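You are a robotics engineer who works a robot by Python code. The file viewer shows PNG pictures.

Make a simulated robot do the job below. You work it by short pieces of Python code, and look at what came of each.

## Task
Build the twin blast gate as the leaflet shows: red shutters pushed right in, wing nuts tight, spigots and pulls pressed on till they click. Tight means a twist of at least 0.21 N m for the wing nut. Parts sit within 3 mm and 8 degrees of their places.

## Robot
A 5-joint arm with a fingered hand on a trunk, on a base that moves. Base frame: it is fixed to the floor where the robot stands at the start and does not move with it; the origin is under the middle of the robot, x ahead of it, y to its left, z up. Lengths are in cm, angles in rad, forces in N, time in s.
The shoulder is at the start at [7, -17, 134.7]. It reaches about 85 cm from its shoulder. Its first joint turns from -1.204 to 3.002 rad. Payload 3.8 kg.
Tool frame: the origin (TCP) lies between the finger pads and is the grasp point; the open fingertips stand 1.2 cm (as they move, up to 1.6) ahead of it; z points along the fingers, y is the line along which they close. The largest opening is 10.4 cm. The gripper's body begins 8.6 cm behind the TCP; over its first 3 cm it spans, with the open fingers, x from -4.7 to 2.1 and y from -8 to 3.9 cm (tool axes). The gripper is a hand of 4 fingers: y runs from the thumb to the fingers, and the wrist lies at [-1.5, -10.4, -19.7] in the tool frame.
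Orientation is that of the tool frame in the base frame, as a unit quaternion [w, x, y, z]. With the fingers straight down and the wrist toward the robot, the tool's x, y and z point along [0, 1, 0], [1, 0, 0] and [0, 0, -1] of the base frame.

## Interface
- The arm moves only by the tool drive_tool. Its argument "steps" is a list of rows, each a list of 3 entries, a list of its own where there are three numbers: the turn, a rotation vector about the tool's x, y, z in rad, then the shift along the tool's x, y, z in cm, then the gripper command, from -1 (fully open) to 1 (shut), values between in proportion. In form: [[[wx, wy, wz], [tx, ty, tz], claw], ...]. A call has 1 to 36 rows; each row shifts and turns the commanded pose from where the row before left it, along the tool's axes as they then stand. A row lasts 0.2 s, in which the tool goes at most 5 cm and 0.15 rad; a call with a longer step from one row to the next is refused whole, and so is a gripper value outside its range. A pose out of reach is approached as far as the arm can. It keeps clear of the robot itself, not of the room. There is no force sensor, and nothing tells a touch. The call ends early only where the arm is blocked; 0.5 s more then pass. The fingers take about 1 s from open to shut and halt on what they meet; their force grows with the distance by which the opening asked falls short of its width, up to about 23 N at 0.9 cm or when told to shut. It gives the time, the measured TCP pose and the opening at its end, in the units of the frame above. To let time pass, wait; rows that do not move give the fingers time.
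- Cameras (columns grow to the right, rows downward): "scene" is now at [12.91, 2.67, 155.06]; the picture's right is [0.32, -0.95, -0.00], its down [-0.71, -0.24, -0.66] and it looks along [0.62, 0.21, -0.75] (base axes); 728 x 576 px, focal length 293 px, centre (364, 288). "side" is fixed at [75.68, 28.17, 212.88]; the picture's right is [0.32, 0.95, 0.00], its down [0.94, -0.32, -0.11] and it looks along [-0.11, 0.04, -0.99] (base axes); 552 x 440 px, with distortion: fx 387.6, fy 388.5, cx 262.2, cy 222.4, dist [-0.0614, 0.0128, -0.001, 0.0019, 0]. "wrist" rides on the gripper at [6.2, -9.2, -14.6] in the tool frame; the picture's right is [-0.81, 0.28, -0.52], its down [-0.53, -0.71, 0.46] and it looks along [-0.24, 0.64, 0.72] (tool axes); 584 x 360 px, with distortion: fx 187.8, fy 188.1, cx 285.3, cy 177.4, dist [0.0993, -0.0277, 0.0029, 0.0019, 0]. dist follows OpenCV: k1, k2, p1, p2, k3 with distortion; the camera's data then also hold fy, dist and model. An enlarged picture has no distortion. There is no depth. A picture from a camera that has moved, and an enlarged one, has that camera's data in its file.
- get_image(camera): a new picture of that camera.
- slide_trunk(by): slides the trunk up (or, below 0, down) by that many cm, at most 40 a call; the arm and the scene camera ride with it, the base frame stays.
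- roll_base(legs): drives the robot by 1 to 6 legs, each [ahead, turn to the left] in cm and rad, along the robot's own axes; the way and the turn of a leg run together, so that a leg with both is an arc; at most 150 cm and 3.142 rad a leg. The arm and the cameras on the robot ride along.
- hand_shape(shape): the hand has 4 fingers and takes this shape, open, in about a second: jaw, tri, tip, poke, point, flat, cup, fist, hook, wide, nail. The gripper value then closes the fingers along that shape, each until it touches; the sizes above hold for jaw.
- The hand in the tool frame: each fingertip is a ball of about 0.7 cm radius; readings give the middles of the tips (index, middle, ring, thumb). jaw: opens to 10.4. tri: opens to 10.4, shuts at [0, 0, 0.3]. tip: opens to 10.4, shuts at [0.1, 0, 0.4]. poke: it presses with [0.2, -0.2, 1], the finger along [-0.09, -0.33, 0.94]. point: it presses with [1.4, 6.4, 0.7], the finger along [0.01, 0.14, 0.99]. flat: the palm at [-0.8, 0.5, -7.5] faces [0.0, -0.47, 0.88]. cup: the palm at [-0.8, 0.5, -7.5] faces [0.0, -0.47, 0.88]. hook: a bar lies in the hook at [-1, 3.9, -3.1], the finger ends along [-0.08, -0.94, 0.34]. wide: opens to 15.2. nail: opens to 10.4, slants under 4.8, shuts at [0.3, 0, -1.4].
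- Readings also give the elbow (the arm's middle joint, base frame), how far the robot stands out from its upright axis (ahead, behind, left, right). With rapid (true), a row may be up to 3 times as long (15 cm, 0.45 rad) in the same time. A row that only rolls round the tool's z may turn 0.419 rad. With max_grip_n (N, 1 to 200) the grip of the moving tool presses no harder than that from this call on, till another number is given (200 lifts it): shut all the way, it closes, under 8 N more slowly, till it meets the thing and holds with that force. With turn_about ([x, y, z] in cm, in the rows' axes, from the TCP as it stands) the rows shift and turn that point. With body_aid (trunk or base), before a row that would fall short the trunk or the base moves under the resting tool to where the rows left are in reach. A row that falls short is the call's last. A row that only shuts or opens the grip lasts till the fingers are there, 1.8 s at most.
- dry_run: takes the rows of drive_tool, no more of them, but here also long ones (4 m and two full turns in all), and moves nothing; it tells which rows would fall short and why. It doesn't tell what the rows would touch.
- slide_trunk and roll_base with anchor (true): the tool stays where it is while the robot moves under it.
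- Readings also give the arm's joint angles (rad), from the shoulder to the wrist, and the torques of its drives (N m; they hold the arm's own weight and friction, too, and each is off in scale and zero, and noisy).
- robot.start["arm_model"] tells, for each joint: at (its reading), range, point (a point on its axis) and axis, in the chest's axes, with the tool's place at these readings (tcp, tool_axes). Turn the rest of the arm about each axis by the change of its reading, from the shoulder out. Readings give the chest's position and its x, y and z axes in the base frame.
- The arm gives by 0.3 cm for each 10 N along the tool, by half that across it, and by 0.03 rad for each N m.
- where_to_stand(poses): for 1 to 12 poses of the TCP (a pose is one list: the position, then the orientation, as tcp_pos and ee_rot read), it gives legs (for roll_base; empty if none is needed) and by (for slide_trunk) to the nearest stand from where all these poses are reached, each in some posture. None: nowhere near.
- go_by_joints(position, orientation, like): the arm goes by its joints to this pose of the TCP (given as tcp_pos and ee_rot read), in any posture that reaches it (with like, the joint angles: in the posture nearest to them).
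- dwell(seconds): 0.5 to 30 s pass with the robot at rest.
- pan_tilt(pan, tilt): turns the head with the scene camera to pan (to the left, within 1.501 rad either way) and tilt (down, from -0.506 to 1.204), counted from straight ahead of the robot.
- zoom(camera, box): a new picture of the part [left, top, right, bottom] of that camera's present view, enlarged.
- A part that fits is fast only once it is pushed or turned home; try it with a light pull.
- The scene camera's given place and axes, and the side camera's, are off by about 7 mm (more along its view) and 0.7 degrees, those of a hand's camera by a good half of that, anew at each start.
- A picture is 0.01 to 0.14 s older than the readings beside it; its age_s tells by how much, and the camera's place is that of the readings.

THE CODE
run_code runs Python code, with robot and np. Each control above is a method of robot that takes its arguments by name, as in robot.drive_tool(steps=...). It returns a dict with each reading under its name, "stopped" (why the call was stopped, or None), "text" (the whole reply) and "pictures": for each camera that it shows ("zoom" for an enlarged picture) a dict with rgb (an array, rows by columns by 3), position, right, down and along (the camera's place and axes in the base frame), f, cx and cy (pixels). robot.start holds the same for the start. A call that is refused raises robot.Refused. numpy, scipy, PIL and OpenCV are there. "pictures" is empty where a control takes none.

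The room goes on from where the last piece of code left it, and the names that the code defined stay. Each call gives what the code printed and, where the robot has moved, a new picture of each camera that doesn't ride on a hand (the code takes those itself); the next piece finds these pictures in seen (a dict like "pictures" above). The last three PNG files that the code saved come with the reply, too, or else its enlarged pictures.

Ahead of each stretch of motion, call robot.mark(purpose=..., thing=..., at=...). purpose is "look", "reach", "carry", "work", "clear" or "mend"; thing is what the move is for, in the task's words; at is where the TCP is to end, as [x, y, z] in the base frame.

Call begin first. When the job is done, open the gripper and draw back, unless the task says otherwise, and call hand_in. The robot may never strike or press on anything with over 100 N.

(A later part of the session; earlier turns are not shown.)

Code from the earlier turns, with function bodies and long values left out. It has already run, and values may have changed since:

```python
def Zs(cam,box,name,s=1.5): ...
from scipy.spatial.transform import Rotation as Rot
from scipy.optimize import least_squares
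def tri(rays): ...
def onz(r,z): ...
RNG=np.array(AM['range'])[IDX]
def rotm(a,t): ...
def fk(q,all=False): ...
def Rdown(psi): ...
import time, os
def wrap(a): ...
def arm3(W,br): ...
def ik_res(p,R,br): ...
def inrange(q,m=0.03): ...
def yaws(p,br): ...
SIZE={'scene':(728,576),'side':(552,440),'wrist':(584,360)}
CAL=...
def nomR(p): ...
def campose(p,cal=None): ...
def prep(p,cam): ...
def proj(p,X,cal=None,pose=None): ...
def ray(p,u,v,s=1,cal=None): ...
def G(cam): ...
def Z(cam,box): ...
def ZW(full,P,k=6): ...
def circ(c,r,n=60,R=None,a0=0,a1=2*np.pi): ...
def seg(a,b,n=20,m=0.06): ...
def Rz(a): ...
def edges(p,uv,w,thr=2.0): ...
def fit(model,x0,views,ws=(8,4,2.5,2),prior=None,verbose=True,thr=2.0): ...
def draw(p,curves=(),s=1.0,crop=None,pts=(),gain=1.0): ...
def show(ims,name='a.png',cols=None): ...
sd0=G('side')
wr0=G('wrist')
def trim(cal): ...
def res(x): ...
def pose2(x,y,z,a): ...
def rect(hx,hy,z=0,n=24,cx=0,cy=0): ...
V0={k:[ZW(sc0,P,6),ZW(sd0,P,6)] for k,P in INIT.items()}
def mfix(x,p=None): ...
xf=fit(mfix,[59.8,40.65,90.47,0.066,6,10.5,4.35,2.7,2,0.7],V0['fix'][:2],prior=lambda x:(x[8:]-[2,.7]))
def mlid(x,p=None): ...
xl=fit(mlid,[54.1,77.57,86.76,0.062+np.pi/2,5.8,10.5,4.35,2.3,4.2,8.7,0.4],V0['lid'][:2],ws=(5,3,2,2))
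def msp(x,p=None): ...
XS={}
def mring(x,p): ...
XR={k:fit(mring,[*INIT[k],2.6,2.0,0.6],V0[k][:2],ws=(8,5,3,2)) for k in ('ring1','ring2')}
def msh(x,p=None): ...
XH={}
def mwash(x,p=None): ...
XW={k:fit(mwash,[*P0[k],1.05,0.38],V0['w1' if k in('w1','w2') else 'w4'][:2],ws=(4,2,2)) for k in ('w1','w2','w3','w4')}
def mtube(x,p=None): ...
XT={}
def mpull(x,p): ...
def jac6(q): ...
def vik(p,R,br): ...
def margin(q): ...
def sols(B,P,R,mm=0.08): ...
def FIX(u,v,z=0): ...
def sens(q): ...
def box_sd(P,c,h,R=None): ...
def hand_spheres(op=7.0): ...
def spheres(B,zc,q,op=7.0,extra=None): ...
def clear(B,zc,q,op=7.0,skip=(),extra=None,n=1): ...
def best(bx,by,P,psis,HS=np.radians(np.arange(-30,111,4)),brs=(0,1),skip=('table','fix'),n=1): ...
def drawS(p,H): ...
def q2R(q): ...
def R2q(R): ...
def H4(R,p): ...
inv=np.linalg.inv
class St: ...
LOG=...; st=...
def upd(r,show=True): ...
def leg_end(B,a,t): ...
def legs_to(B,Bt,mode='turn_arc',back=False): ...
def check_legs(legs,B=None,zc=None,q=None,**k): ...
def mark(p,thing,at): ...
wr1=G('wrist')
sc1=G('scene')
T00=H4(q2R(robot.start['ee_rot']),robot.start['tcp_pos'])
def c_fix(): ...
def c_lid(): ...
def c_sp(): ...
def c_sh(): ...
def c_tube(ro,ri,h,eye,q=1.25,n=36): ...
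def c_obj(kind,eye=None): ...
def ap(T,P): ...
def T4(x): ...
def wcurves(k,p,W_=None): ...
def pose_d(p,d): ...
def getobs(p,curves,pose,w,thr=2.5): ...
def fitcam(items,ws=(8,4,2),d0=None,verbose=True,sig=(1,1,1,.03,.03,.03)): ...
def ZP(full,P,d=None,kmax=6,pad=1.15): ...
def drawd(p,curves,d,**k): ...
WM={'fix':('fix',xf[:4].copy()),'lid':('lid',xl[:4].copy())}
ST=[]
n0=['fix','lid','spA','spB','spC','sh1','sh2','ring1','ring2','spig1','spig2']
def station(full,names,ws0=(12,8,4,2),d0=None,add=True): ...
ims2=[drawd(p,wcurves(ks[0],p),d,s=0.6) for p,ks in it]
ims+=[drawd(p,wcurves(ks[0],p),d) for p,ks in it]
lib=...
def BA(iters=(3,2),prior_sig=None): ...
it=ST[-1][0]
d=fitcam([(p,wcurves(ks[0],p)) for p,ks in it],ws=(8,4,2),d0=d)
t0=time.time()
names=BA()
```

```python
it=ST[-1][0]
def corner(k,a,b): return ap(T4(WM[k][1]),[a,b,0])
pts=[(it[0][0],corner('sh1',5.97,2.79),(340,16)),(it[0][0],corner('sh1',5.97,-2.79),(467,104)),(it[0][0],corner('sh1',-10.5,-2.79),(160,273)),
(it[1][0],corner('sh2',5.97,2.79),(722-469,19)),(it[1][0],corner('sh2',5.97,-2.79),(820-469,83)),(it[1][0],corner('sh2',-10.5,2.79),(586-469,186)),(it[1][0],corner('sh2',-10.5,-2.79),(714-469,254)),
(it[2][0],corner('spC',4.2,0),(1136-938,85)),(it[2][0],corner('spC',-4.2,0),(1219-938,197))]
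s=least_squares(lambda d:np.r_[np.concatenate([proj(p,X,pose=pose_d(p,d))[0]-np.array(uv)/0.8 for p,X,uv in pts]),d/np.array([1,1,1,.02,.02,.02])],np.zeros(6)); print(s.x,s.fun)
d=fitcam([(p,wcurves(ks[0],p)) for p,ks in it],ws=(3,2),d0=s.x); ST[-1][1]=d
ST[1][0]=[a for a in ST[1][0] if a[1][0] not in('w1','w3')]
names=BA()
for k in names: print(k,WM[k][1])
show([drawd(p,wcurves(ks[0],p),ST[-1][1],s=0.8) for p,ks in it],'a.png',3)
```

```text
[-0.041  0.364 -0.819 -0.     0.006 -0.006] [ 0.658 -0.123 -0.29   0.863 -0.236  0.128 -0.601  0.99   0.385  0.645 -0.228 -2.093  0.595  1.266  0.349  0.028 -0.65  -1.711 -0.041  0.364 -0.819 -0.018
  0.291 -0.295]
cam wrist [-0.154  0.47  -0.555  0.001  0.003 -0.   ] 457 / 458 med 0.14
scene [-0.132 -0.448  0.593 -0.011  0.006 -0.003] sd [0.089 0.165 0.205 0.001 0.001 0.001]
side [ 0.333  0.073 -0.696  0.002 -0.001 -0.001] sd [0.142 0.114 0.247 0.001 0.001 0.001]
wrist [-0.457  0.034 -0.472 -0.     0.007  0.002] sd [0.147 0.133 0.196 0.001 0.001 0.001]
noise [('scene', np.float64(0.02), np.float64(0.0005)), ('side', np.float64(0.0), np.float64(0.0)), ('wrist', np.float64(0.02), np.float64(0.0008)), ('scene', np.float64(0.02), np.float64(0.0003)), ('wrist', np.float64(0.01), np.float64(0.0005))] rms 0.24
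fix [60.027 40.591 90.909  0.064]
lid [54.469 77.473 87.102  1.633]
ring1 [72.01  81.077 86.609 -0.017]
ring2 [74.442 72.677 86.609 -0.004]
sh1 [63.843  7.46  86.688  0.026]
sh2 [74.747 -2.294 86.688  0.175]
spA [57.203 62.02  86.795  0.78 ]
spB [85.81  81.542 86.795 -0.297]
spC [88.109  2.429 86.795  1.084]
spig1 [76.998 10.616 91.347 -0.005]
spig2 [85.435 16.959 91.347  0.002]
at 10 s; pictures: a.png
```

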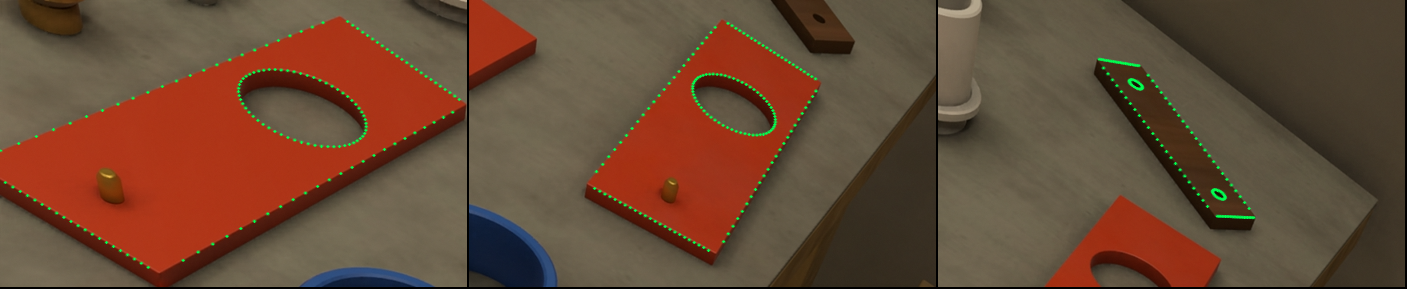

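```python
ZT=86.0; TH=0.064; RT=Rz(TH)
def FIX(u,v,z=0): return ap(T4(WM['fix'][1]),[u,v,z])
exec(open('lib3.py').read())
def balls(p,T=None,tips=None,r=0.7):
    T=st.T if T is None else T; C=[]
    for t in ap(T,st.tips if tips is None else tips):
        o,_=campose(p); z=(t-o)/np.linalg.norm(t-o); x=np.cross(z,[0.3,0.2,1]); x/=np.linalg.norm(x); C.append(circ(t,r,30,np.array([x,np.cross(z,x),z]).T))
    return C
tw=ap(st.T,st.tips)
a=ZW(wr1,tw[0]); b=ZW(wr1,tw[3]); c=ZW(sc1,tw[0]); d=ZW(sc1,tw[3])
show([draw(v,balls(v),gain=1.6,s=1.2) for v in (a,b)]+[draw(v,balls(v),gain=1.6,s=2,crop=(t,170)) for v,t in ((c,tw[0]),(d,tw[3]))],'a.png',2)
```

```text
at 10 s; pictures: a.png
```

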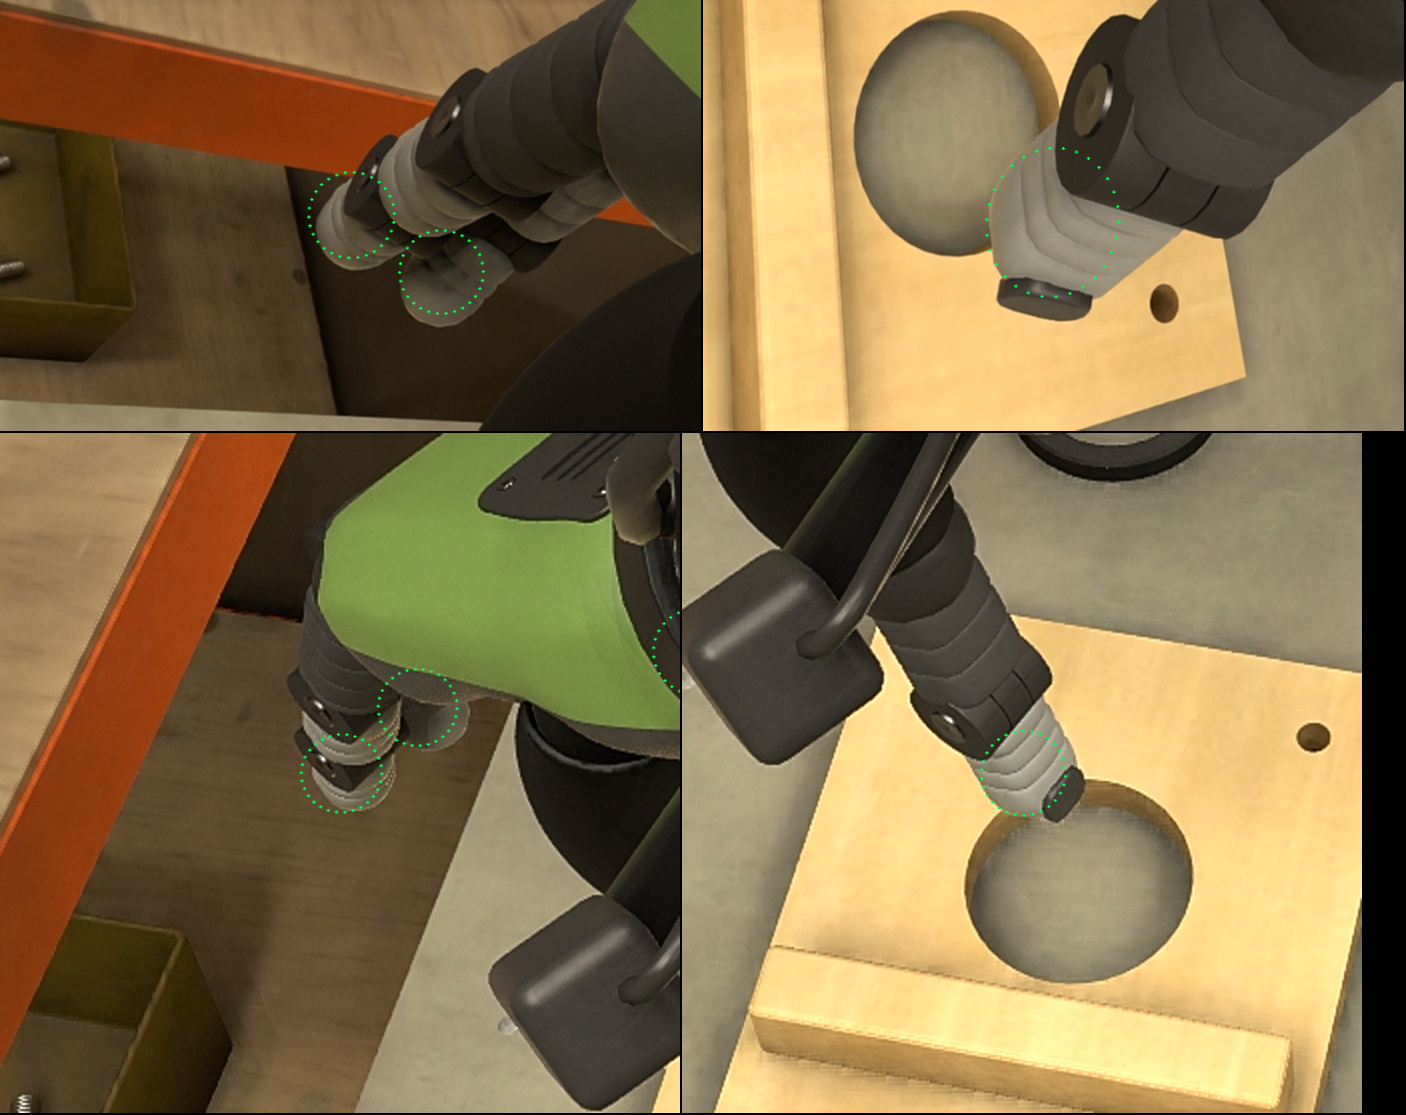

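```python
lib=r'''
def CB(B=None,zc=None):
    B=st.B if B is None else B; return H4(Rz(B[2]),[B[0],B[1],st.zc if zc is None else zc])
def qsolve(Tw,q0=None,zc0=None,B=None,wr=(30,30,30),wz=0.0,wq=1e-4):
    """arm joints and trunk height for a world pose; wr weighs the turn about the world's x,y,z (or the axes given by a 3x3)"""
    q0=st.q if q0 is None else np.array(q0); zc0=st.zc if zc0 is None else zc0; Wm=np.diag(wr) if np.ndim(wr)==1 else wr
    def f(x):
        T=CB(B,x[5])@fk(x[:5]); return np.r_[(T[:3,3]-Tw[:3,3])*10,Wm@Rot.from_matrix(T[:3,:3]@Tw[:3,:3].T).as_rotvec(),wz*(x[5]-zc0),wq*(x[:5]-q0)]
    lo=np.r_[RNG[:,0]+0.01,60]; hi=np.r_[RNG[:,1]-0.01,148.5]
    s=least_squares(f,np.clip(np.r_[q0,zc0],lo+1e-6,hi-1e-6),bounds=(lo,hi),x_scale=[1,1,1,1,1,40],xtol=1e-10,ftol=1e-10)
    T=CB(B,s.x[5])@fk(s.x[:5])
    return s.x[:5],s.x[5],(np.linalg.norm(T[:3,3]-Tw[:3,3]).round(3),np.degrees(Rot.from_matrix(T[:3,:3]@Tw[:3,:3].T).as_rotvec()).round(2))
def rel_row(Ta,Tb,c):
    D=inv(Ta)@Tb; return [[float(a) for a in Rot.from_matrix(D[:3,:3]).as_rotvec()],[float(a) for a in D[:3,3]],float(c)]
def claw(w): return float(np.clip(1-2*w/st.wmax,-1,1))
def qpath(qs,vt=3.8,vr=0.125,nmin=2):
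    """poses along a polyline in joint space, eased at both ends"""
    qs=np.array(qs); dense=np.vstack([np.linspace(qs[i],qs[i+1],40,endpoint=False) for i in range(len(qs)-1)]+[qs[-1:]])
    Ts=[fk(q) for q in dense]; c=[0]
    for a,b,qa,qb in zip(Ts[:-1],Ts[1:],dense[:-1],dense[1:]):
        r=rel_row(a,b,0); c.append(c[-1]+max(np.linalg.norm(r[0])/vr,np.linalg.norm(r[1])/vt,abs(qb-qa).max()/0.15,1e-9))
    n=max(int(np.ceil(c[-1]+(1.5 if c[-1]>2 else 0.3))),nmin); v=np.minimum(1,np.minimum(np.arange(n)+1,n-np.arange(n))/2.5)
    while v.sum()<c[-1]: n+=1; v=np.minimum(1,np.minimum(np.arange(n)+1,n-np.arange(n))/2.5)
    s=np.r_[0,np.cumsum(v)]/v.sum()*c[-1]
    return np.array([np.interp(s,c,dense[:,i]) for i in range(5)]).T
def run_rows(rows,**k):
    for i in range(0,len(rows),36):
        r=upd(robot.drive_tool(steps=rows[i:i+36],**k))
        st.c=rows[min(i+35,len(rows)-1)][2]
        if r['stopped'] or 'short' in r['text']: print(r['text']); break
    return r
def move_q(qs,c=None,minclear=1.0,skip=(),extra=None,vt=3.8,vr=0.125,**k):
    Q=qpath([st.q]+list(np.atleast_2d(qs)),vt,vr); cl=min(clear(st.B,st.zc,q,max(st.w,2),skip,extra) for q in Q[1:])
    print('rows',len(Q)-1,'clear',round(cl[0],1),cl[1])
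    if cl[0]<minclear: raise Exception('too close')
    c=st.c if c is None else c
    return run_rows([rel_row(fk(a),fk(b),c) for a,b in zip(Q[:-1],Q[1:])],**k)
def trunk(dz,**k): return upd(robot.slide_trunk(by=float(dz),**k))
'''
open('lib7.py','w').write(lib); exec(lib)
st.c=-1; st.wmax=10.21
P=np.r_[WM['ring1'][1][:2],87.3]
for ps in (55,60,65,70):
    for zc,q,br in sols(st.B,P,Rdown(np.radians(ps))): print(ps,round(zc,1),q,clear(st.B,zc,q,skip=('table',),n=2))
Tg=H4(Rdown(np.radians(62)),P); q,zc,e=qsolve(Tg,[-0.92,2.2,1.85,-0.25,2.2],121); print(q,zc,e)
mark('reach','first black seal ring',P)
move_q(q,claw(6.8)); print(st.tips)
print('aim',(CB()@fk(q))[:3,3])
trunk(P[2]+4-st.T[2,3])
```

```text
55 123.6 [-0.994  2.225  1.892 -0.427  2.34 ] [(5.1, 'legL'), (8.8, 'leaf')]
60 122.7 [-0.948  2.18   1.884 -0.352  2.222] [(5.1, 'legL'), (8.4, 'leaf')]
65 122.0 [-0.912  2.144  1.869 -0.273  2.117] [(5.1, 'legL'), (8.0, 'leaf')]
70 121.4 [-0.884  2.117  1.848 -0.192  2.022] [(5.1, 'legL'), (7.5, 'leaf')]
[-0.932  2.164  1.879 -0.32   2.179] 122.40401733570695 (np.float64(0.0), array([-0.,  0.,  0.]))
rows 7 clear 5.1 legL
t12.0 tcp[72.24 80.96 99.5 ] psi62.12 tilt[-0.19  0.17] w7.02 B[15.24 55.54] h63.02 zc134.69 q[-0.932  2.161  1.876 -0.319  2.171] tau[ 8.09  9.45 -0.83 -0.45  0.07]
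[[ 0.91  4.18  0.4 ]
 [-0.92  4.16  0.38]
 [-2.55 -0.72 -5.55]
 [ 0.03 -4.17  0.27]]
aim [72.    81.097 99.586]
t13.5 tcp[72.14 81.05 91.31] psi61.98 tilt[-0.08  0.14] w7.02 B[15.23 55.44] h63.02 zc126.54 q[-0.932  2.159  1.878 -0.321  2.173] tau[ 9.13  7.99 -1.09 -0.36  0.05]
at 14 s; pictures: scene, side
```

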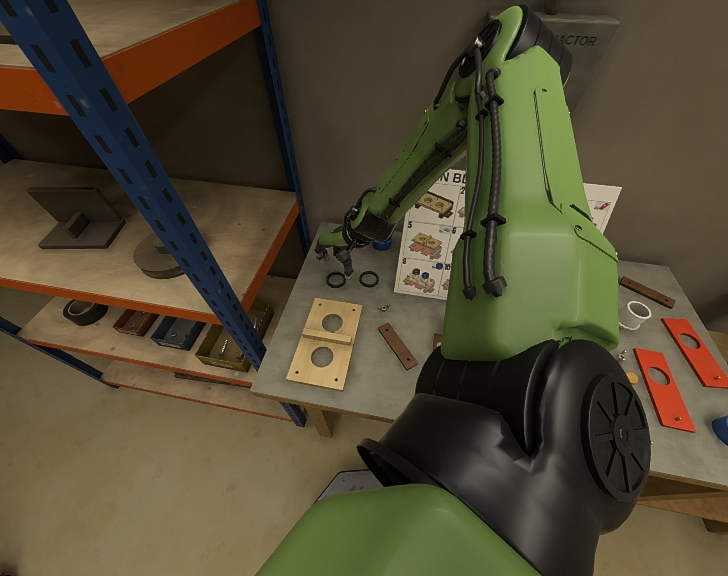

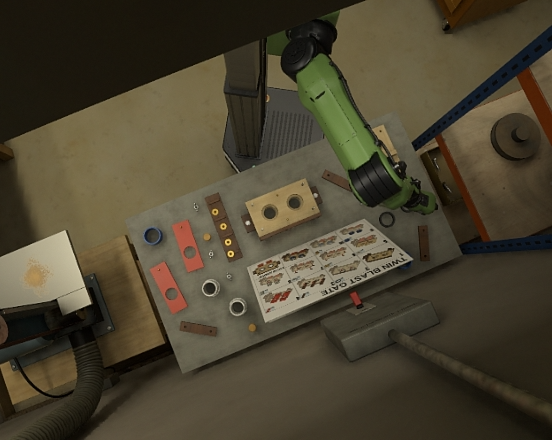

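```python
wr=G('wrist'); sc=G('scene')
it,d=station(wr,['ring1','ring2','lid'],ws0=(3,2))
it2,d2=station(sc,['ring1','ring2','lid','spA','sh2'],ws0=(3,2))
tw=ap(st.T,st.tips)
a=ZP(wr,np.vstack([tw[[0,1,3]],np.concatenate(wcurves('ring1',wr))]),pad=1.3); b=ZW(sc,st.T[:3,3]); c=ZW(sd0,st.T[:3,3])
show([draw(v,balls(v)+wcurves('ring1',v),gain=1.5,s=2) for v in (a,)],'a.png')
show([draw(v,balls(v)+wcurves('ring1',v),gain=1.5,s=2.2,crop=(st.T[:3,3]-[0,0,1.5],150)) for v in (b,c)],'b.png')
```

```text
cam wrist [-0.14   0.041 -0.048  0.001  0.002 -0.002] 454 / 454 med 0.16
cam wrist [-0.103  0.034 -0.016  0.     0.    -0.002] 402 / 402 med 0.17
cam scene [ 0.079  0.046  0.035  0.001 -0.001  0.   ] 860 / 934 med 0.12
cam scene [ 0.059 -0.059  0.089 -0.001 -0.     0.   ] 941 / 945 med 0.1
at 14 s; pictures: a.png, b.png
```

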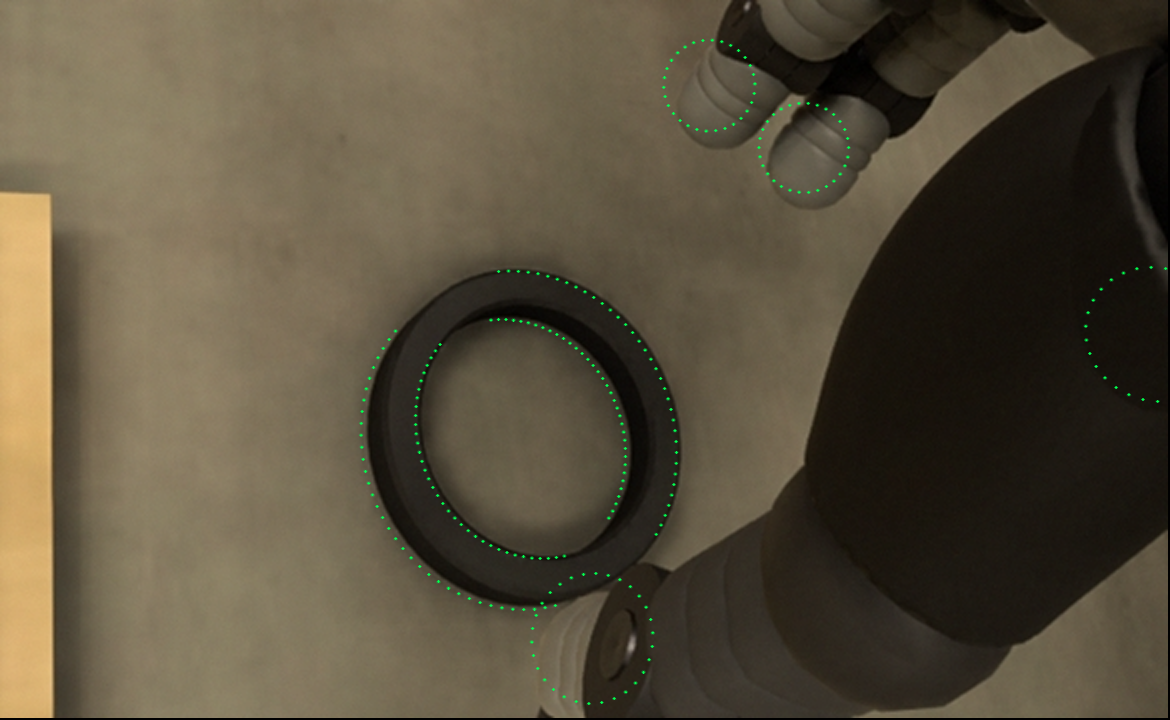

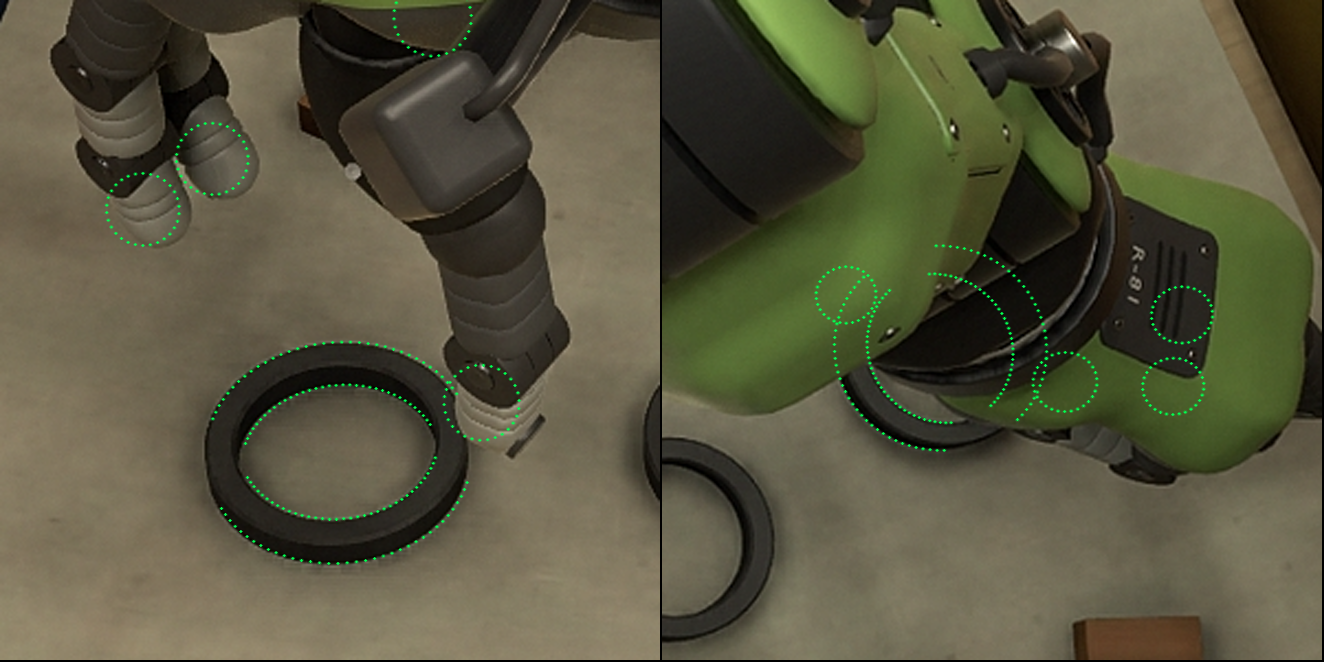

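```python
names=BA()
print({k:WM[k][1].round(2) for k in ('fix','ring1','ring2')})
dw=ST[-2][1]; ds=ST[-1][1]
def rayd(p,u,v,d):
    o,R=pose_d(p,d); x=R@np.array([(u-p['cx'])/p['f'],(v-p['cy'])/p['f'],1]); return o,x/np.linalg.norm(x)
CALold=None
# tool <- wrist camera (mean of nominal mounts)
NOM=[inv(T00)@H4(wr0['R0'],wr0['position']), inv(H4(q2R(LOG[3]['ee_rot']),LOG[3]['tcp_pos']))@H4(wr1['R0'],wr1['position']), inv(st.T)@H4(wr['R0'],wr['position'])]
for n in NOM: print(n[:3,3],Rot.from_matrix(n[:3,:3]).as_rotvec())
def TWC():
    Mn=H4(Rot.from_matrix(np.array([n[:3,:3] for n in NOM])).mean().as_matrix(),np.mean([n[:3,3] for n in NOM],0)); c=CAL['wrist']
    return Mn@H4(Rot.from_rotvec(c[3:]).as_matrix(),c[:3])
def tool_from(p,d):
    o,R=pose_d(p,d); return H4(R,o)@inv(TWC())
Tv=tool_from(a,dw); print(Tv[:3,3],st.T[:3,3])
def msil(x,p):
    o,R=pose_d(p,dw if p['cam']=='wrist' else ds); o0,R0=campose(p); t=ap(Tv,x[:3]); z=(t-o)/np.linalg.norm(t-o); dn=np.array([0,0,-1.]); xx=dn-z*(dn@z); xx/=np.linalg.norm(xx)
    return [(circ(t,x[3],40,np.array([xx,np.cross(z,xx),z]).T,-1.3,1.3)-o)@R@R0.T+o0]
ims=[]
for i in (0,1):
    x=fit(msil,[*(st.tips[i]+[-0.1,-0.15,0.1]),0.66],[a,b],ws=(8,5,3,2),thr=1.5); print(st.tips[i],x[:3]-st.tips[i])
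    ims+=[draw(v,msil(x,v),gain=1.6,s=3,crop=(ap(Tv,x[:3]),50)) for v in (a,b)]
show(ims)
```

```text
scene [-0.17  -0.504  0.639 -0.011  0.006 -0.003] sd [0.077 0.162 0.202 0.001 0.001 0.001]
side [ 0.408  0.061 -0.7    0.002 -0.    -0.001] sd [0.129 0.101 0.246 0.001 0.001 0.001]
wrist [-0.497 -0.034 -0.453  0.     0.006  0.001] sd [0.143 0.127 0.193 0.001 0.001 0.001]
noise [('scene', np.float64(0.03), np.float64(0.0003)), ('side', np.float64(0.0), np.float64(0.0)), ('wrist', np.float64(0.01), np.float64(0.0015)), ('scene', np.float64(0.04), np.float64(0.0004)), ('wrist', np.float64(0.01), np.float64(0.0006)), ('wrist', np.float64(0.04), np.float64(0.0013)), ('scene', np.float64(0.06), np.float64(0.0004))] rms 0.23
{'fix': array([60.04, 40.68, 90.92,  0.06]), 'ring1': array([72.  , 81.18, 86.62, -0.02]), 'ring2': array([74.44, 72.77, 86.62,  0.  ])}
[  6.219  -9.181 -14.626] [-0.582  0.843  2.487]
[  6.256  -9.161 -14.6  ] [-0.581  0.84   2.485]
[  6.137  -9.211 -14.681] [-0.581  0.84   2.489]
[72.136 80.973 91.318] [72.14 81.05 91.31]
[0.777 3.954 0.546 0.538] wrist:31/40 med0.31 scene:33/40 med0.21
[0.91 4.18 0.4 ] [-0.133 -0.226  0.146]
[-1.065  4.191  0.609  0.694] wrist:40/40 med0.13 scene:40/40 med0.14
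[-0.92  4.16  0.38] [-0.145  0.031  0.229]
at 14 s; pictures: a.png
```

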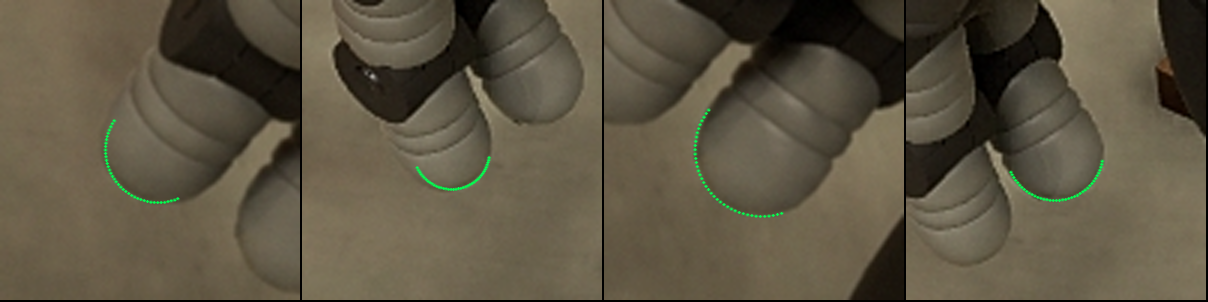

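```python
lib=r'''
TIPOFF=np.array([-0.14,0,0.22])
def plan_to(Tg,Tv=None,wr=(30,30,30),wz=0.0):
    """joints and trunk shift that take the tool from the seen pose Tv to Tg"""
    Tv=st.T if Tv is None else Tv; Tm=CB()@fk(st.q)
    Tt=H4(Tg[:3,:3]@Tv[:3,:3].T@Tm[:3,:3],Tm[:3,3]+Tg[:3,3]-Tv[:3,3])
    q,zc,e=qsolve(Tt,wr=wr,wz=wz); print('dq',(q-st.q).round(3),'trunk',round(zc-st.zc,2),'err',e); return q,zc-st.zc
def grip(c,n=None,rows=1):
    k={} if n is None else {'max_grip_n':n}
    r=run_rows([[[0,0,0],[0,0,0],float(c)]]*rows,**k); print('tips',st.tips.round(2).tolist()); return r
def nudge(q,c=None,n=1):
    Q=np.linspace(st.q,q,n+1); c=st.c if c is None else c
    return run_rows([rel_row(fk(a),fk(b),c) for a,b in zip(Q[:-1],Q[1:])])
'''
open('lib8.py','w').write(lib); exec(lib)
R=Rdown(np.radians(62)); Tg=H4(R,np.r_[WM['ring1'][1][:2],87.38]-R@[-0.14,0.07,0])
q,dz=plan_to(Tg,Tv); print(Tg[:3,3])
nudge(q); trunk(Tg[2,3]-st.T[2,3])
wr=G('wrist'); it,d=station(wr,['ring1','ring2','lid'],ws0=(3,2),add=False); Tv=tool_from(wr,d); print(Tv[:3,3])
a=ZP(wr,np.vstack([ap(st.T,st.tips[[0,1,3]]),np.concatenate(wcurves('ring1',wr))]),pad=1.3); b=ZW(G('scene'),st.T[:3,3])
show([draw(a,gain=1.5,s=1.3),draw(b,gain=1.5,s=2.2,crop=(st.T[:3,3]-[0,0,0.5],130))])
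```

```text
dq [-0.001  0.011  0.007 -0.006  0.011] trunk -4.02 err (np.float64(0.0), array([0., 0., 0.]))
[71.842 81.185 87.38 ]
t14.1 tcp[71.76 81.2  91.3 ] psi61.98 tilt[-0.08  0.14] w7.02 B[15.24 55.45] h63.02 zc126.54 q[-0.932  2.168  1.887 -0.33   2.182] tau[ 8.31  9.17 -1.78 -0.19  0.09]
t15.2 tcp[71.81 81.14 87.56] psi61.98 tilt[-0.11  0.03] w7.02 B[15.29 55.47] h63.02 zc122.56 q[-0.932  2.168  1.887 -0.33   2.182] tau[ 9.11  8.04 -1.09 -0.43  0.03]
cam wrist [-0.076 -0.058  0.019 -0.001  0.001 -0.   ] 439 / 453 med 0.18
cam wrist [-0.061 -0.046  0.011 -0.     0.    -0.   ] 381 / 381 med 0.17
[71.792 81.145 87.523]
at 15 s; pictures: scene, side, a.png
```

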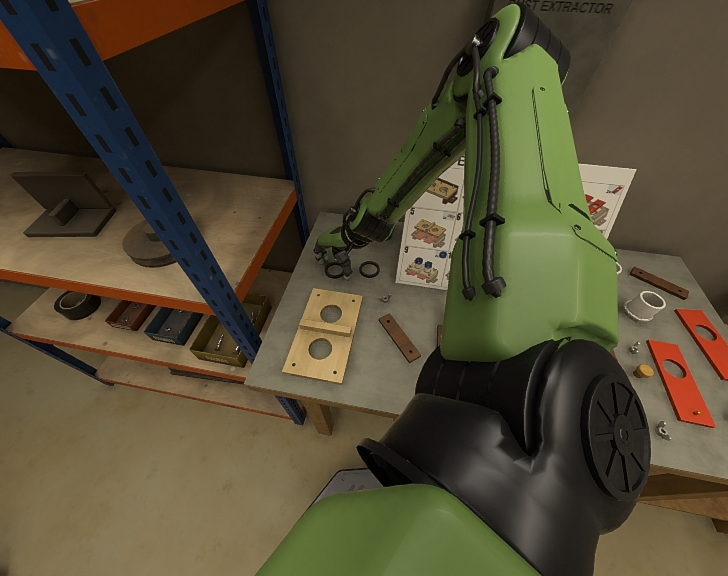

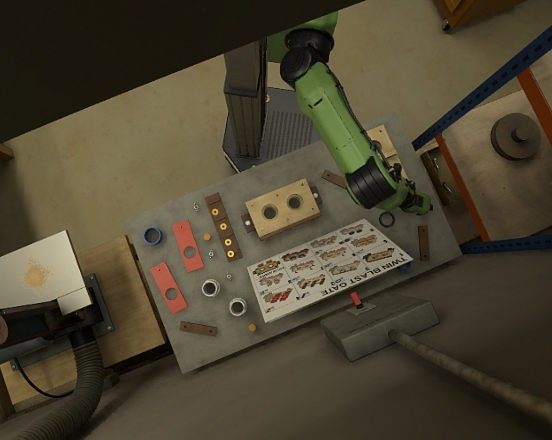

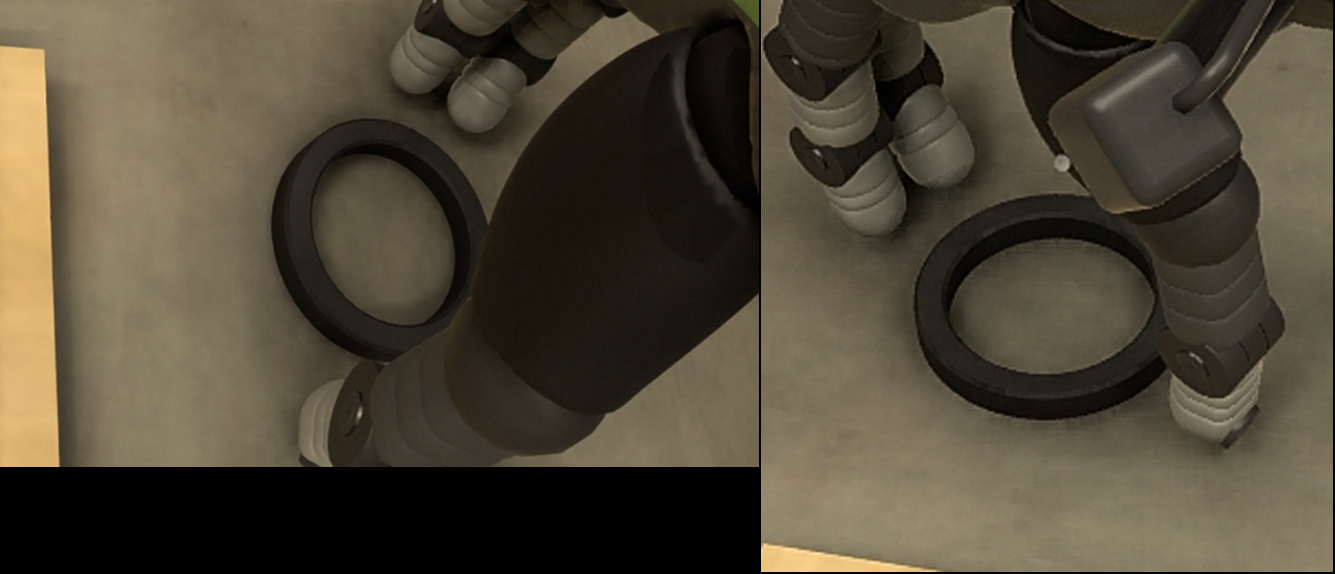

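```python
trunk(-0.22); print(st.tips)
def look(names,ws=(6,3,2),add=False,d0=None,verbose=False):
    wr=G('wrist'); d=np.zeros(6) if d0 is None else d0
    it=[(ZP(wr,np.concatenate(wcurves(k,wr)),d),[k]) for k in names]
    d=fitcam([(p,wcurves(ks[0],p)) for p,ks in it],ws=ws,d0=d,verbose=True,sig=(.15,.15,.15,.003,.003,.003))
    if add: ST.append([it,d])
    st.wr=wr; st.d=d; st.Tv=tool_from(wr,d); R=st.Tv[:3,:3]; st.it=it
    print('seen tcp',st.Tv[:3,3],'psi',np.degrees(np.arctan2(R[1,1],R[0,1])).round(2),'tilt',np.degrees(R[2,:2]).round(2)); return st.Tv
look(['ring1','ring2','lid'])
grip(1,6)
look(['ring2','lid'])
a=ZW(st.wr,st.T[:3,3],3); b=ZW(G('scene'),st.T[:3,3])
show([draw(a,gain=1.5,s=1.3),draw(b,gain=1.5,s=2.2,crop=(st.T[:3,3]-[0,0,0.5],130))])
```

```text
t15.9 tcp[71.81 81.11 87.26] psi61.98 tilt[-0.11  0.03] w7.02 B[15.2  55.44] h63.02 zc122.41 q[-0.934  2.169  1.885 -0.33   2.183] tau[ 9.31  9.07 -1.23 -0.27  0.06]
[[ 0.91  4.18  0.4 ]
 [-0.92  4.16  0.38]
 [-2.55 -0.72 -5.55]
 [ 0.03 -4.17  0.27]]
cam wrist [-0.118 -0.143 -0.016 -0.001  0.     0.001] 379 / 380 med 0.18
seen tcp [71.808 81.118 87.277] psi 61.92 tilt [-0.16  0.  ]
t17.4 tcp[71.8  81.1  87.29] psi61.98 tilt[-0.11  0.03] w4.5 B[15.19 55.42] h63.02 zc122.42 q[-0.934  2.169  1.885 -0.33   2.183] tau[ 8.35  8.93 -1.39 -0.28  0.05]
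tips [[0.85, 2.86, 0.4], [-0.81, 2.84, 0.44], [-2.48, -0.69, -5.76], [-0.01, -3.32, 0.27]]
cam wrist [-0.091 -0.136 -0.022  0.     0.     0.001] 251 / 251 med 0.18
seen tcp [71.812 81.12  87.32 ] psi 61.96 tilt [-0.18  0.04]
at 17 s; pictures: scene, side, a.png
```

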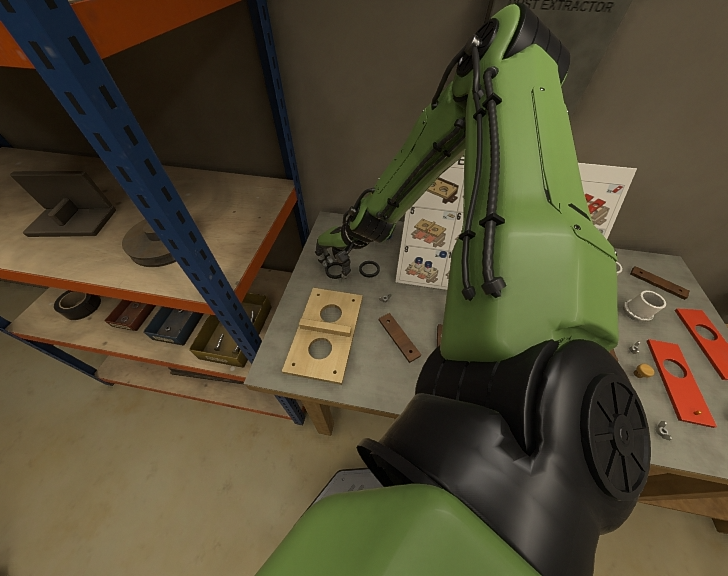

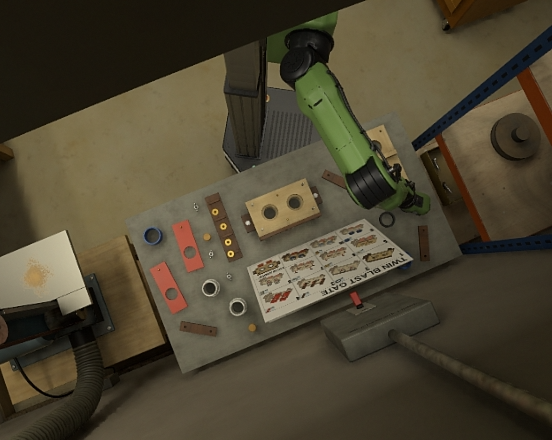

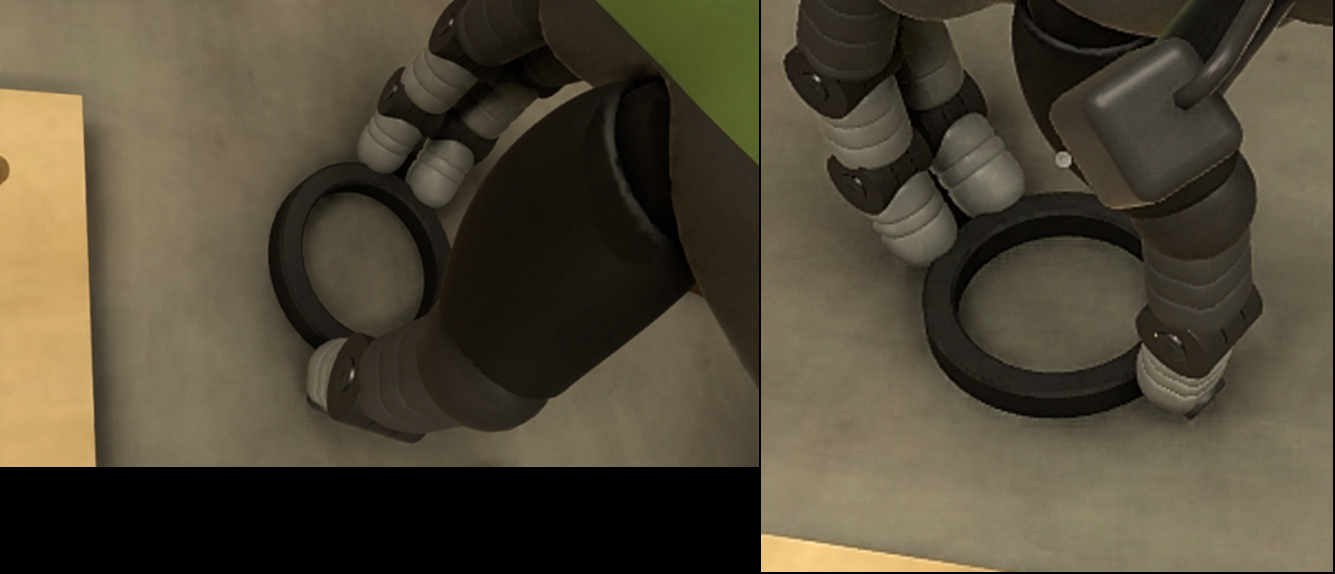

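```python
P=FIX(0,4.35,1.35)
for h in (22,26,30,34,38):
    B=np.r_[st.B[:2],np.radians(h)]
    for ps in (88,94):
        for zc,q,br in sols(B,P,Rdown(np.radians(ps))): print(h,ps,round(zc,1),q,np.round(sens(q),2),clear(B,zc,q,skip=('table','fix'),n=2))
mark('carry','first black seal ring',P)
trunk(11)
def inhand(kind,x0,views,ws=(10,6,3,2),sig=(1,1,1,.1,.1,.1),Tt=None,curves=None):
    """pose of a held part in the tool frame from hand-camera pictures; x=(t,rotvec) about x0 (4x4)"""
    p=views[0]; o,R=campose(p); Tt=H4(R,o)@inv(TWC())
    def Tx(x): return x0@H4(Rot.from_rotvec(x[3:6]).as_matrix(),x[:3])
    def m(x,p):
        T=Tt@Tx(x); return [ap(T,c) for c in (curves or (lambda e:c_obj(kind,e)))(ap(inv(Tt@x0),o))]
    x=fit(m,np.zeros(6),views,ws=ws,prior=lambda x:x/np.array(sig)*0.3,thr=1.5)
    T=Tx(x); print('in tool',T[:3,3],'tilt',np.degrees(T[:2,2]).round(2)); return T,[m(x,p) for p in views]
wr=G('wrist'); a=ZW(wr,ap(st.T,[0,0,0.9]),3.3)
x0=H4(Rdown(0).T,[-0.14,-0.1,0.7])
Th,C=inhand('ring',x0,[a],sig=(1,1,1,.1,.1,.001))
show(draw(a,C[0],gain=1.5,s=1.6))
```

```text
22 88 126.9 [-0.874  2.104  2.081  0.183  1.163] [0.06 1.29 0.06] [(-0.3, 'stud1'), (2.1, 'rail')]
22 94 126.5 [-0.877  2.142  2.05   0.27   1.106] [0.06 1.35 0.07] [(0.3, 'stud1'), (2.5, 'rail')]
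26 88 130.6 [-0.953  1.982  2.037  0.152  1.079] [0.06 1.   0.04] [(-0.3, 'stud1'), (2.1, 'rail')]
26 94 130.3 [-0.962  2.024  2.006  0.234  1.025] [0.05 1.03 0.05] [(0.3, 'stud1'), (2.5, 'rail')]
30 88 133.6 [-1.01   1.865  1.992  0.142  1.008] [0.05 0.82 0.04] [(-0.3, 'stud1'), (2.1, 'rail')]
30 94 133.3 [-1.022  1.911  1.962  0.22   0.957] [0.05 0.83 0.04] [(0.2, 'stud1'), (2.5, 'rail')]
34 88 136.1 [-1.052  1.752  1.944  0.144  0.946] [0.05 0.7  0.04] [(-0.3, 'stud1'), (2.1, 'rail')]
34 94 135.8 [-1.067  1.801  1.917  0.218  0.897] [0.05 0.69 0.04] [(0.2, 'stud1'), (2.5, 'rail')]
t19.2 tcp[71.84 81.09 98.21] psi61.98 tilt[0. 0.] w4.27 B[15.32 55.36] h63.02 zc133.38 q[-0.934  2.169  1.887 -0.33   2.183] tau[ 8.57  9.49 -2.04 -0.21  0.11]
[ 0.02   0.001 -0.219 -0.044 -0.016  0.   ] wrist:105/144 med0.19
in tool [-0.139 -0.08   0.919] tilt [ 2.5  -0.94]
at 19 s; pictures: scene, side, a.png
```

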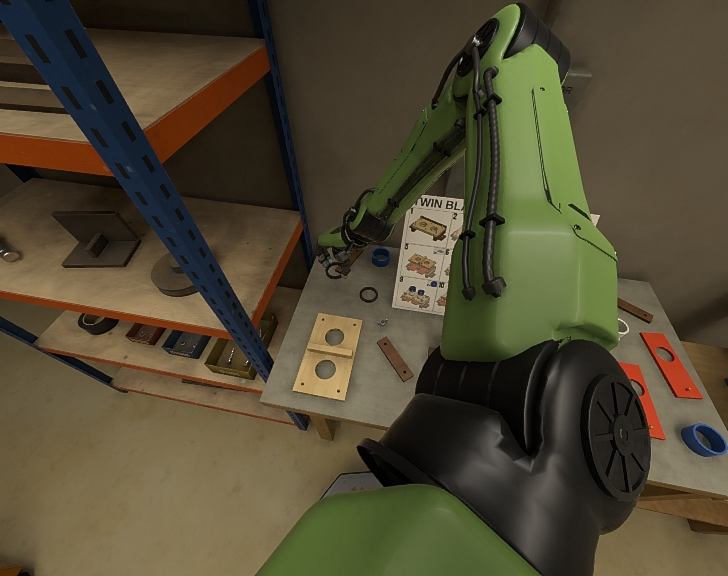

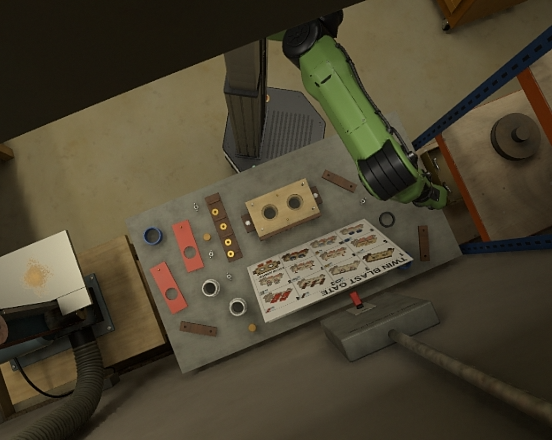

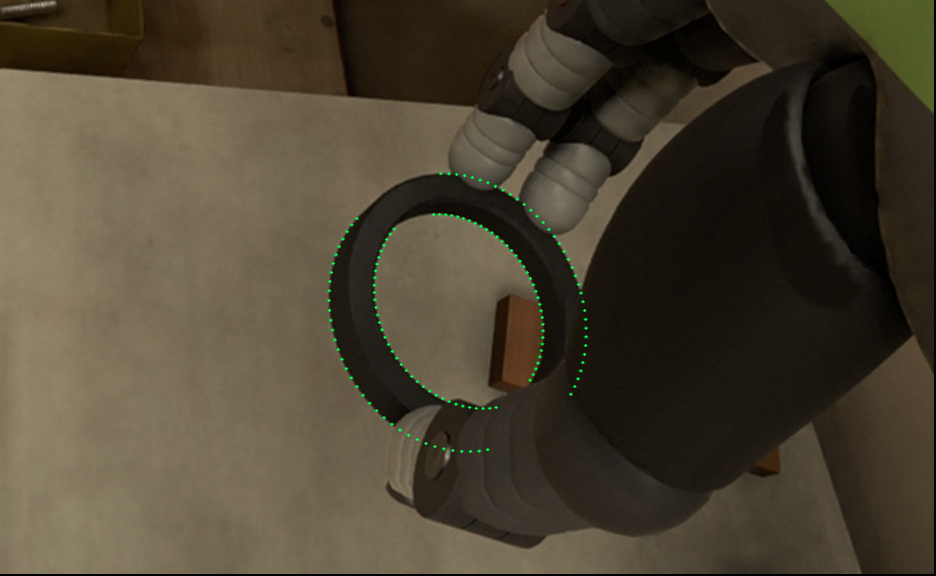

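```python
print(st.tips)
upd(robot.dwell(seconds=1.0)); print(st.tips)
wr=G('wrist'); a=ZW(wr,ap(st.T,[0,0,0.9]),3.3)
Th,C=inhand('ring',Th,[a],sig=(1,1,1,.1,.1,.001))
```

```text
[[ 0.91  2.65  0.35]
 [-0.9   2.73  0.45]
 [-2.55 -0.49 -6.63]
 [-0.01 -3.32  0.27]]
t20.2 tcp[71.82 81.12 98.25] psi61.98 tilt[-0.11  0.03] w4.27 B[15.28 55.38] h63.02 zc133.39 q[-0.932  2.169  1.887 -0.33   2.183] tau[ 9.03  8.75 -1.39 -0.32  0.08]
[[ 0.91  2.65  0.35]
 [-0.9   2.73  0.45]
 [-2.55 -0.49 -6.63]
 [-0.01 -3.32  0.27]]
[ 0.016 -0.008 -0.027  0.    -0.003 -0.   ] wrist:105/144 med0.17
in tool [-0.148 -0.064  0.945] tilt [ 2.49 -1.09]
at 20 s; pictures: scene, side, 162_zoom.png
```

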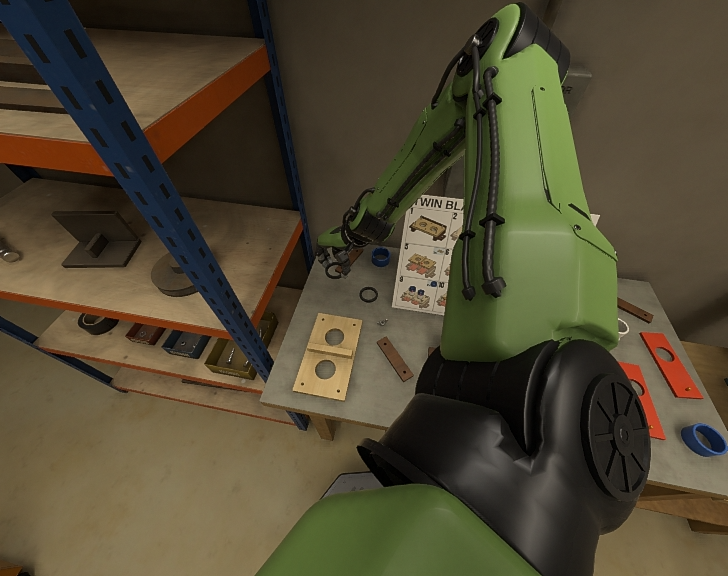

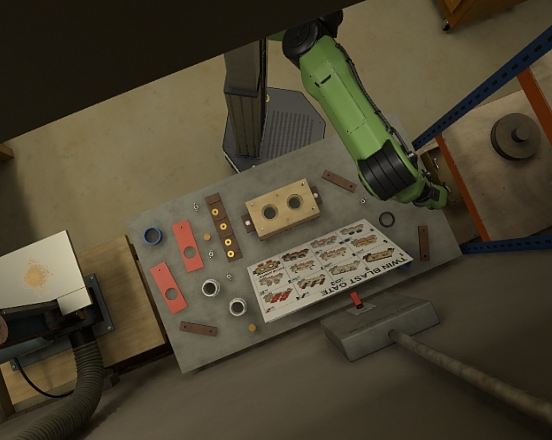

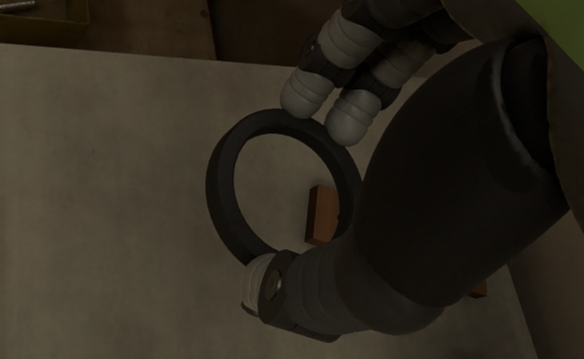

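```python
import glob
fs=sorted(glob.glob('*_zoom.png'))[-3:]; print(fs)
a2=ZW(G('wrist'),ap(st.T,[0,0,0.9]),3.3)
print(a['cx'],a['cy'],a2['cx'],a2['cy'])
for x0 in (H4(Rdown(0).T,[-0.14,-0.1,0.7]),Th):
    for v in (a,a2): inhand('ring',x0,[v],sig=(1,1,1,.1,.1,.001))
print(robot.get_image(camera='wrist')['text'])
show([draw(a2,gain=2,s=1.2)])
```

```text
[]
293.9 56.0 293.9 56.0
[ 0.022 -0.001 -0.222 -0.044 -0.017  0.   ] wrist:105/144 med0.15
in tool [-0.141 -0.078  0.922] tilt [ 2.5  -0.95]
[ 0.03  -0.005 -0.236 -0.044 -0.017  0.   ] wrist:104/144 med0.17
in tool [-0.145 -0.07   0.936] tilt [ 2.51 -1.  ]
[-0.002  0.001  0.004 -0.     0.001 -0.   ] wrist:105/144 med0.16
in tool [-0.147 -0.066  0.941] tilt [ 2.51 -1.06]
[ 0.017 -0.008 -0.032  0.002 -0.003 -0.   ] wrist:105/144 med0.19
in tool [-0.157 -0.047  0.977] tilt [ 2.38 -1.28]
taken
at 20 s; pictures: a.png
```

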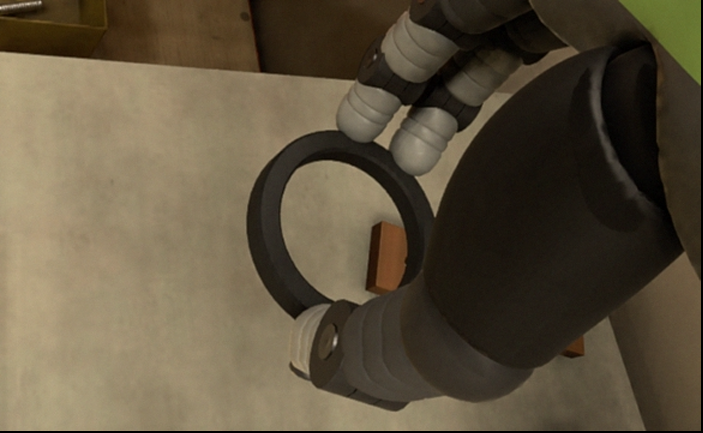

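```python
lib=r'''
def c_rev(prof,eye,side=1,n=48,q=1.55):
    """outline of a convex profile [(r,z)] turned about z; side 1 outer, -1 inner; two arcs (near, far)"""
    prof=np.array(prof,float); a=np.arctan2(eye[1],eye[0]); out=[]; rm=prof[:,0].max() if side>0 else prof[:,0].min(); zm=prof[:,1].mean()
    for a0 in (a,a+np.pi):
        t=a0+np.linspace(-q,q,n); er=np.c_[np.cos(t),np.sin(t)]
        dr=er@eye[:2]-rm; dz=eye[2]-zm
        m=np.c_[dz+0*dr,-dr]*side*np.sign(dz); m/=np.linalg.norm(m,axis=1)[:,None]
        s=m@prof.T; w=np.exp((s-s.max(1,keepdims=True))/0.004); w/=w.sum(1,keepdims=True); v=w@prof
        out.append(np.c_[er*v[:,:1],v[:,1]])
    return out
def prof_box(ri,ro,z0,z1,ch): return [(ri+ch,z1),(ro-ch,z1),(ro,z1-ch),(ro,z0+ch),(ro-ch,z0),(ri+ch,z0),(ri,z0+ch),(ri,z1-ch)]
def c_tube2(ro,ri,h,ch,eye,qi=1.3):
    pr=prof_box(ri,ro,-h,0,ch); return c_rev(pr,eye,1)+c_rev(pr,eye,-1,q=qi)
def asview(p,d):
    o,R=pose_d(p,d); c=CAL[p['cam']]; v=dict(p); v['R0']=R@Rot.from_rotvec(c[3:]).as_matrix().T; v['position']=o-v['R0']@c[:3]; return v
'''
open('lib9.py','w').write(lib); exec(lib)
for k in ('ring1','ring2'):
    vs=[asview(p,d) for it,d in ST for p,ks in it if ks==[k]]
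    def m(x,p): return [c+x[:3] for c in c_tube2(*x[3:7],campose(p)[0]-x[:3])]
    fit(m,[*WM[k][1][:3],2.63,2.0,0.65,0.06],vs,ws=(4,2,2))
```

```text
[72.    81.183 86.674  2.616  1.997  0.732  0.059] scene:192/192 med0.08 side:192/192 med0.15 wrist:190/192 med0.10 scene:187/192 med0.06
[74.433 72.774 86.691  2.615  1.995  0.755  0.076] scene:192/192 med0.07 side:192/192 med0.13 wrist:192/192 med0.09 scene:141/192 med0.08 wrist:192/192 med0.09 scene:192/192 med0.07
at 20 s; pictures: none, as the robot has not moved
```

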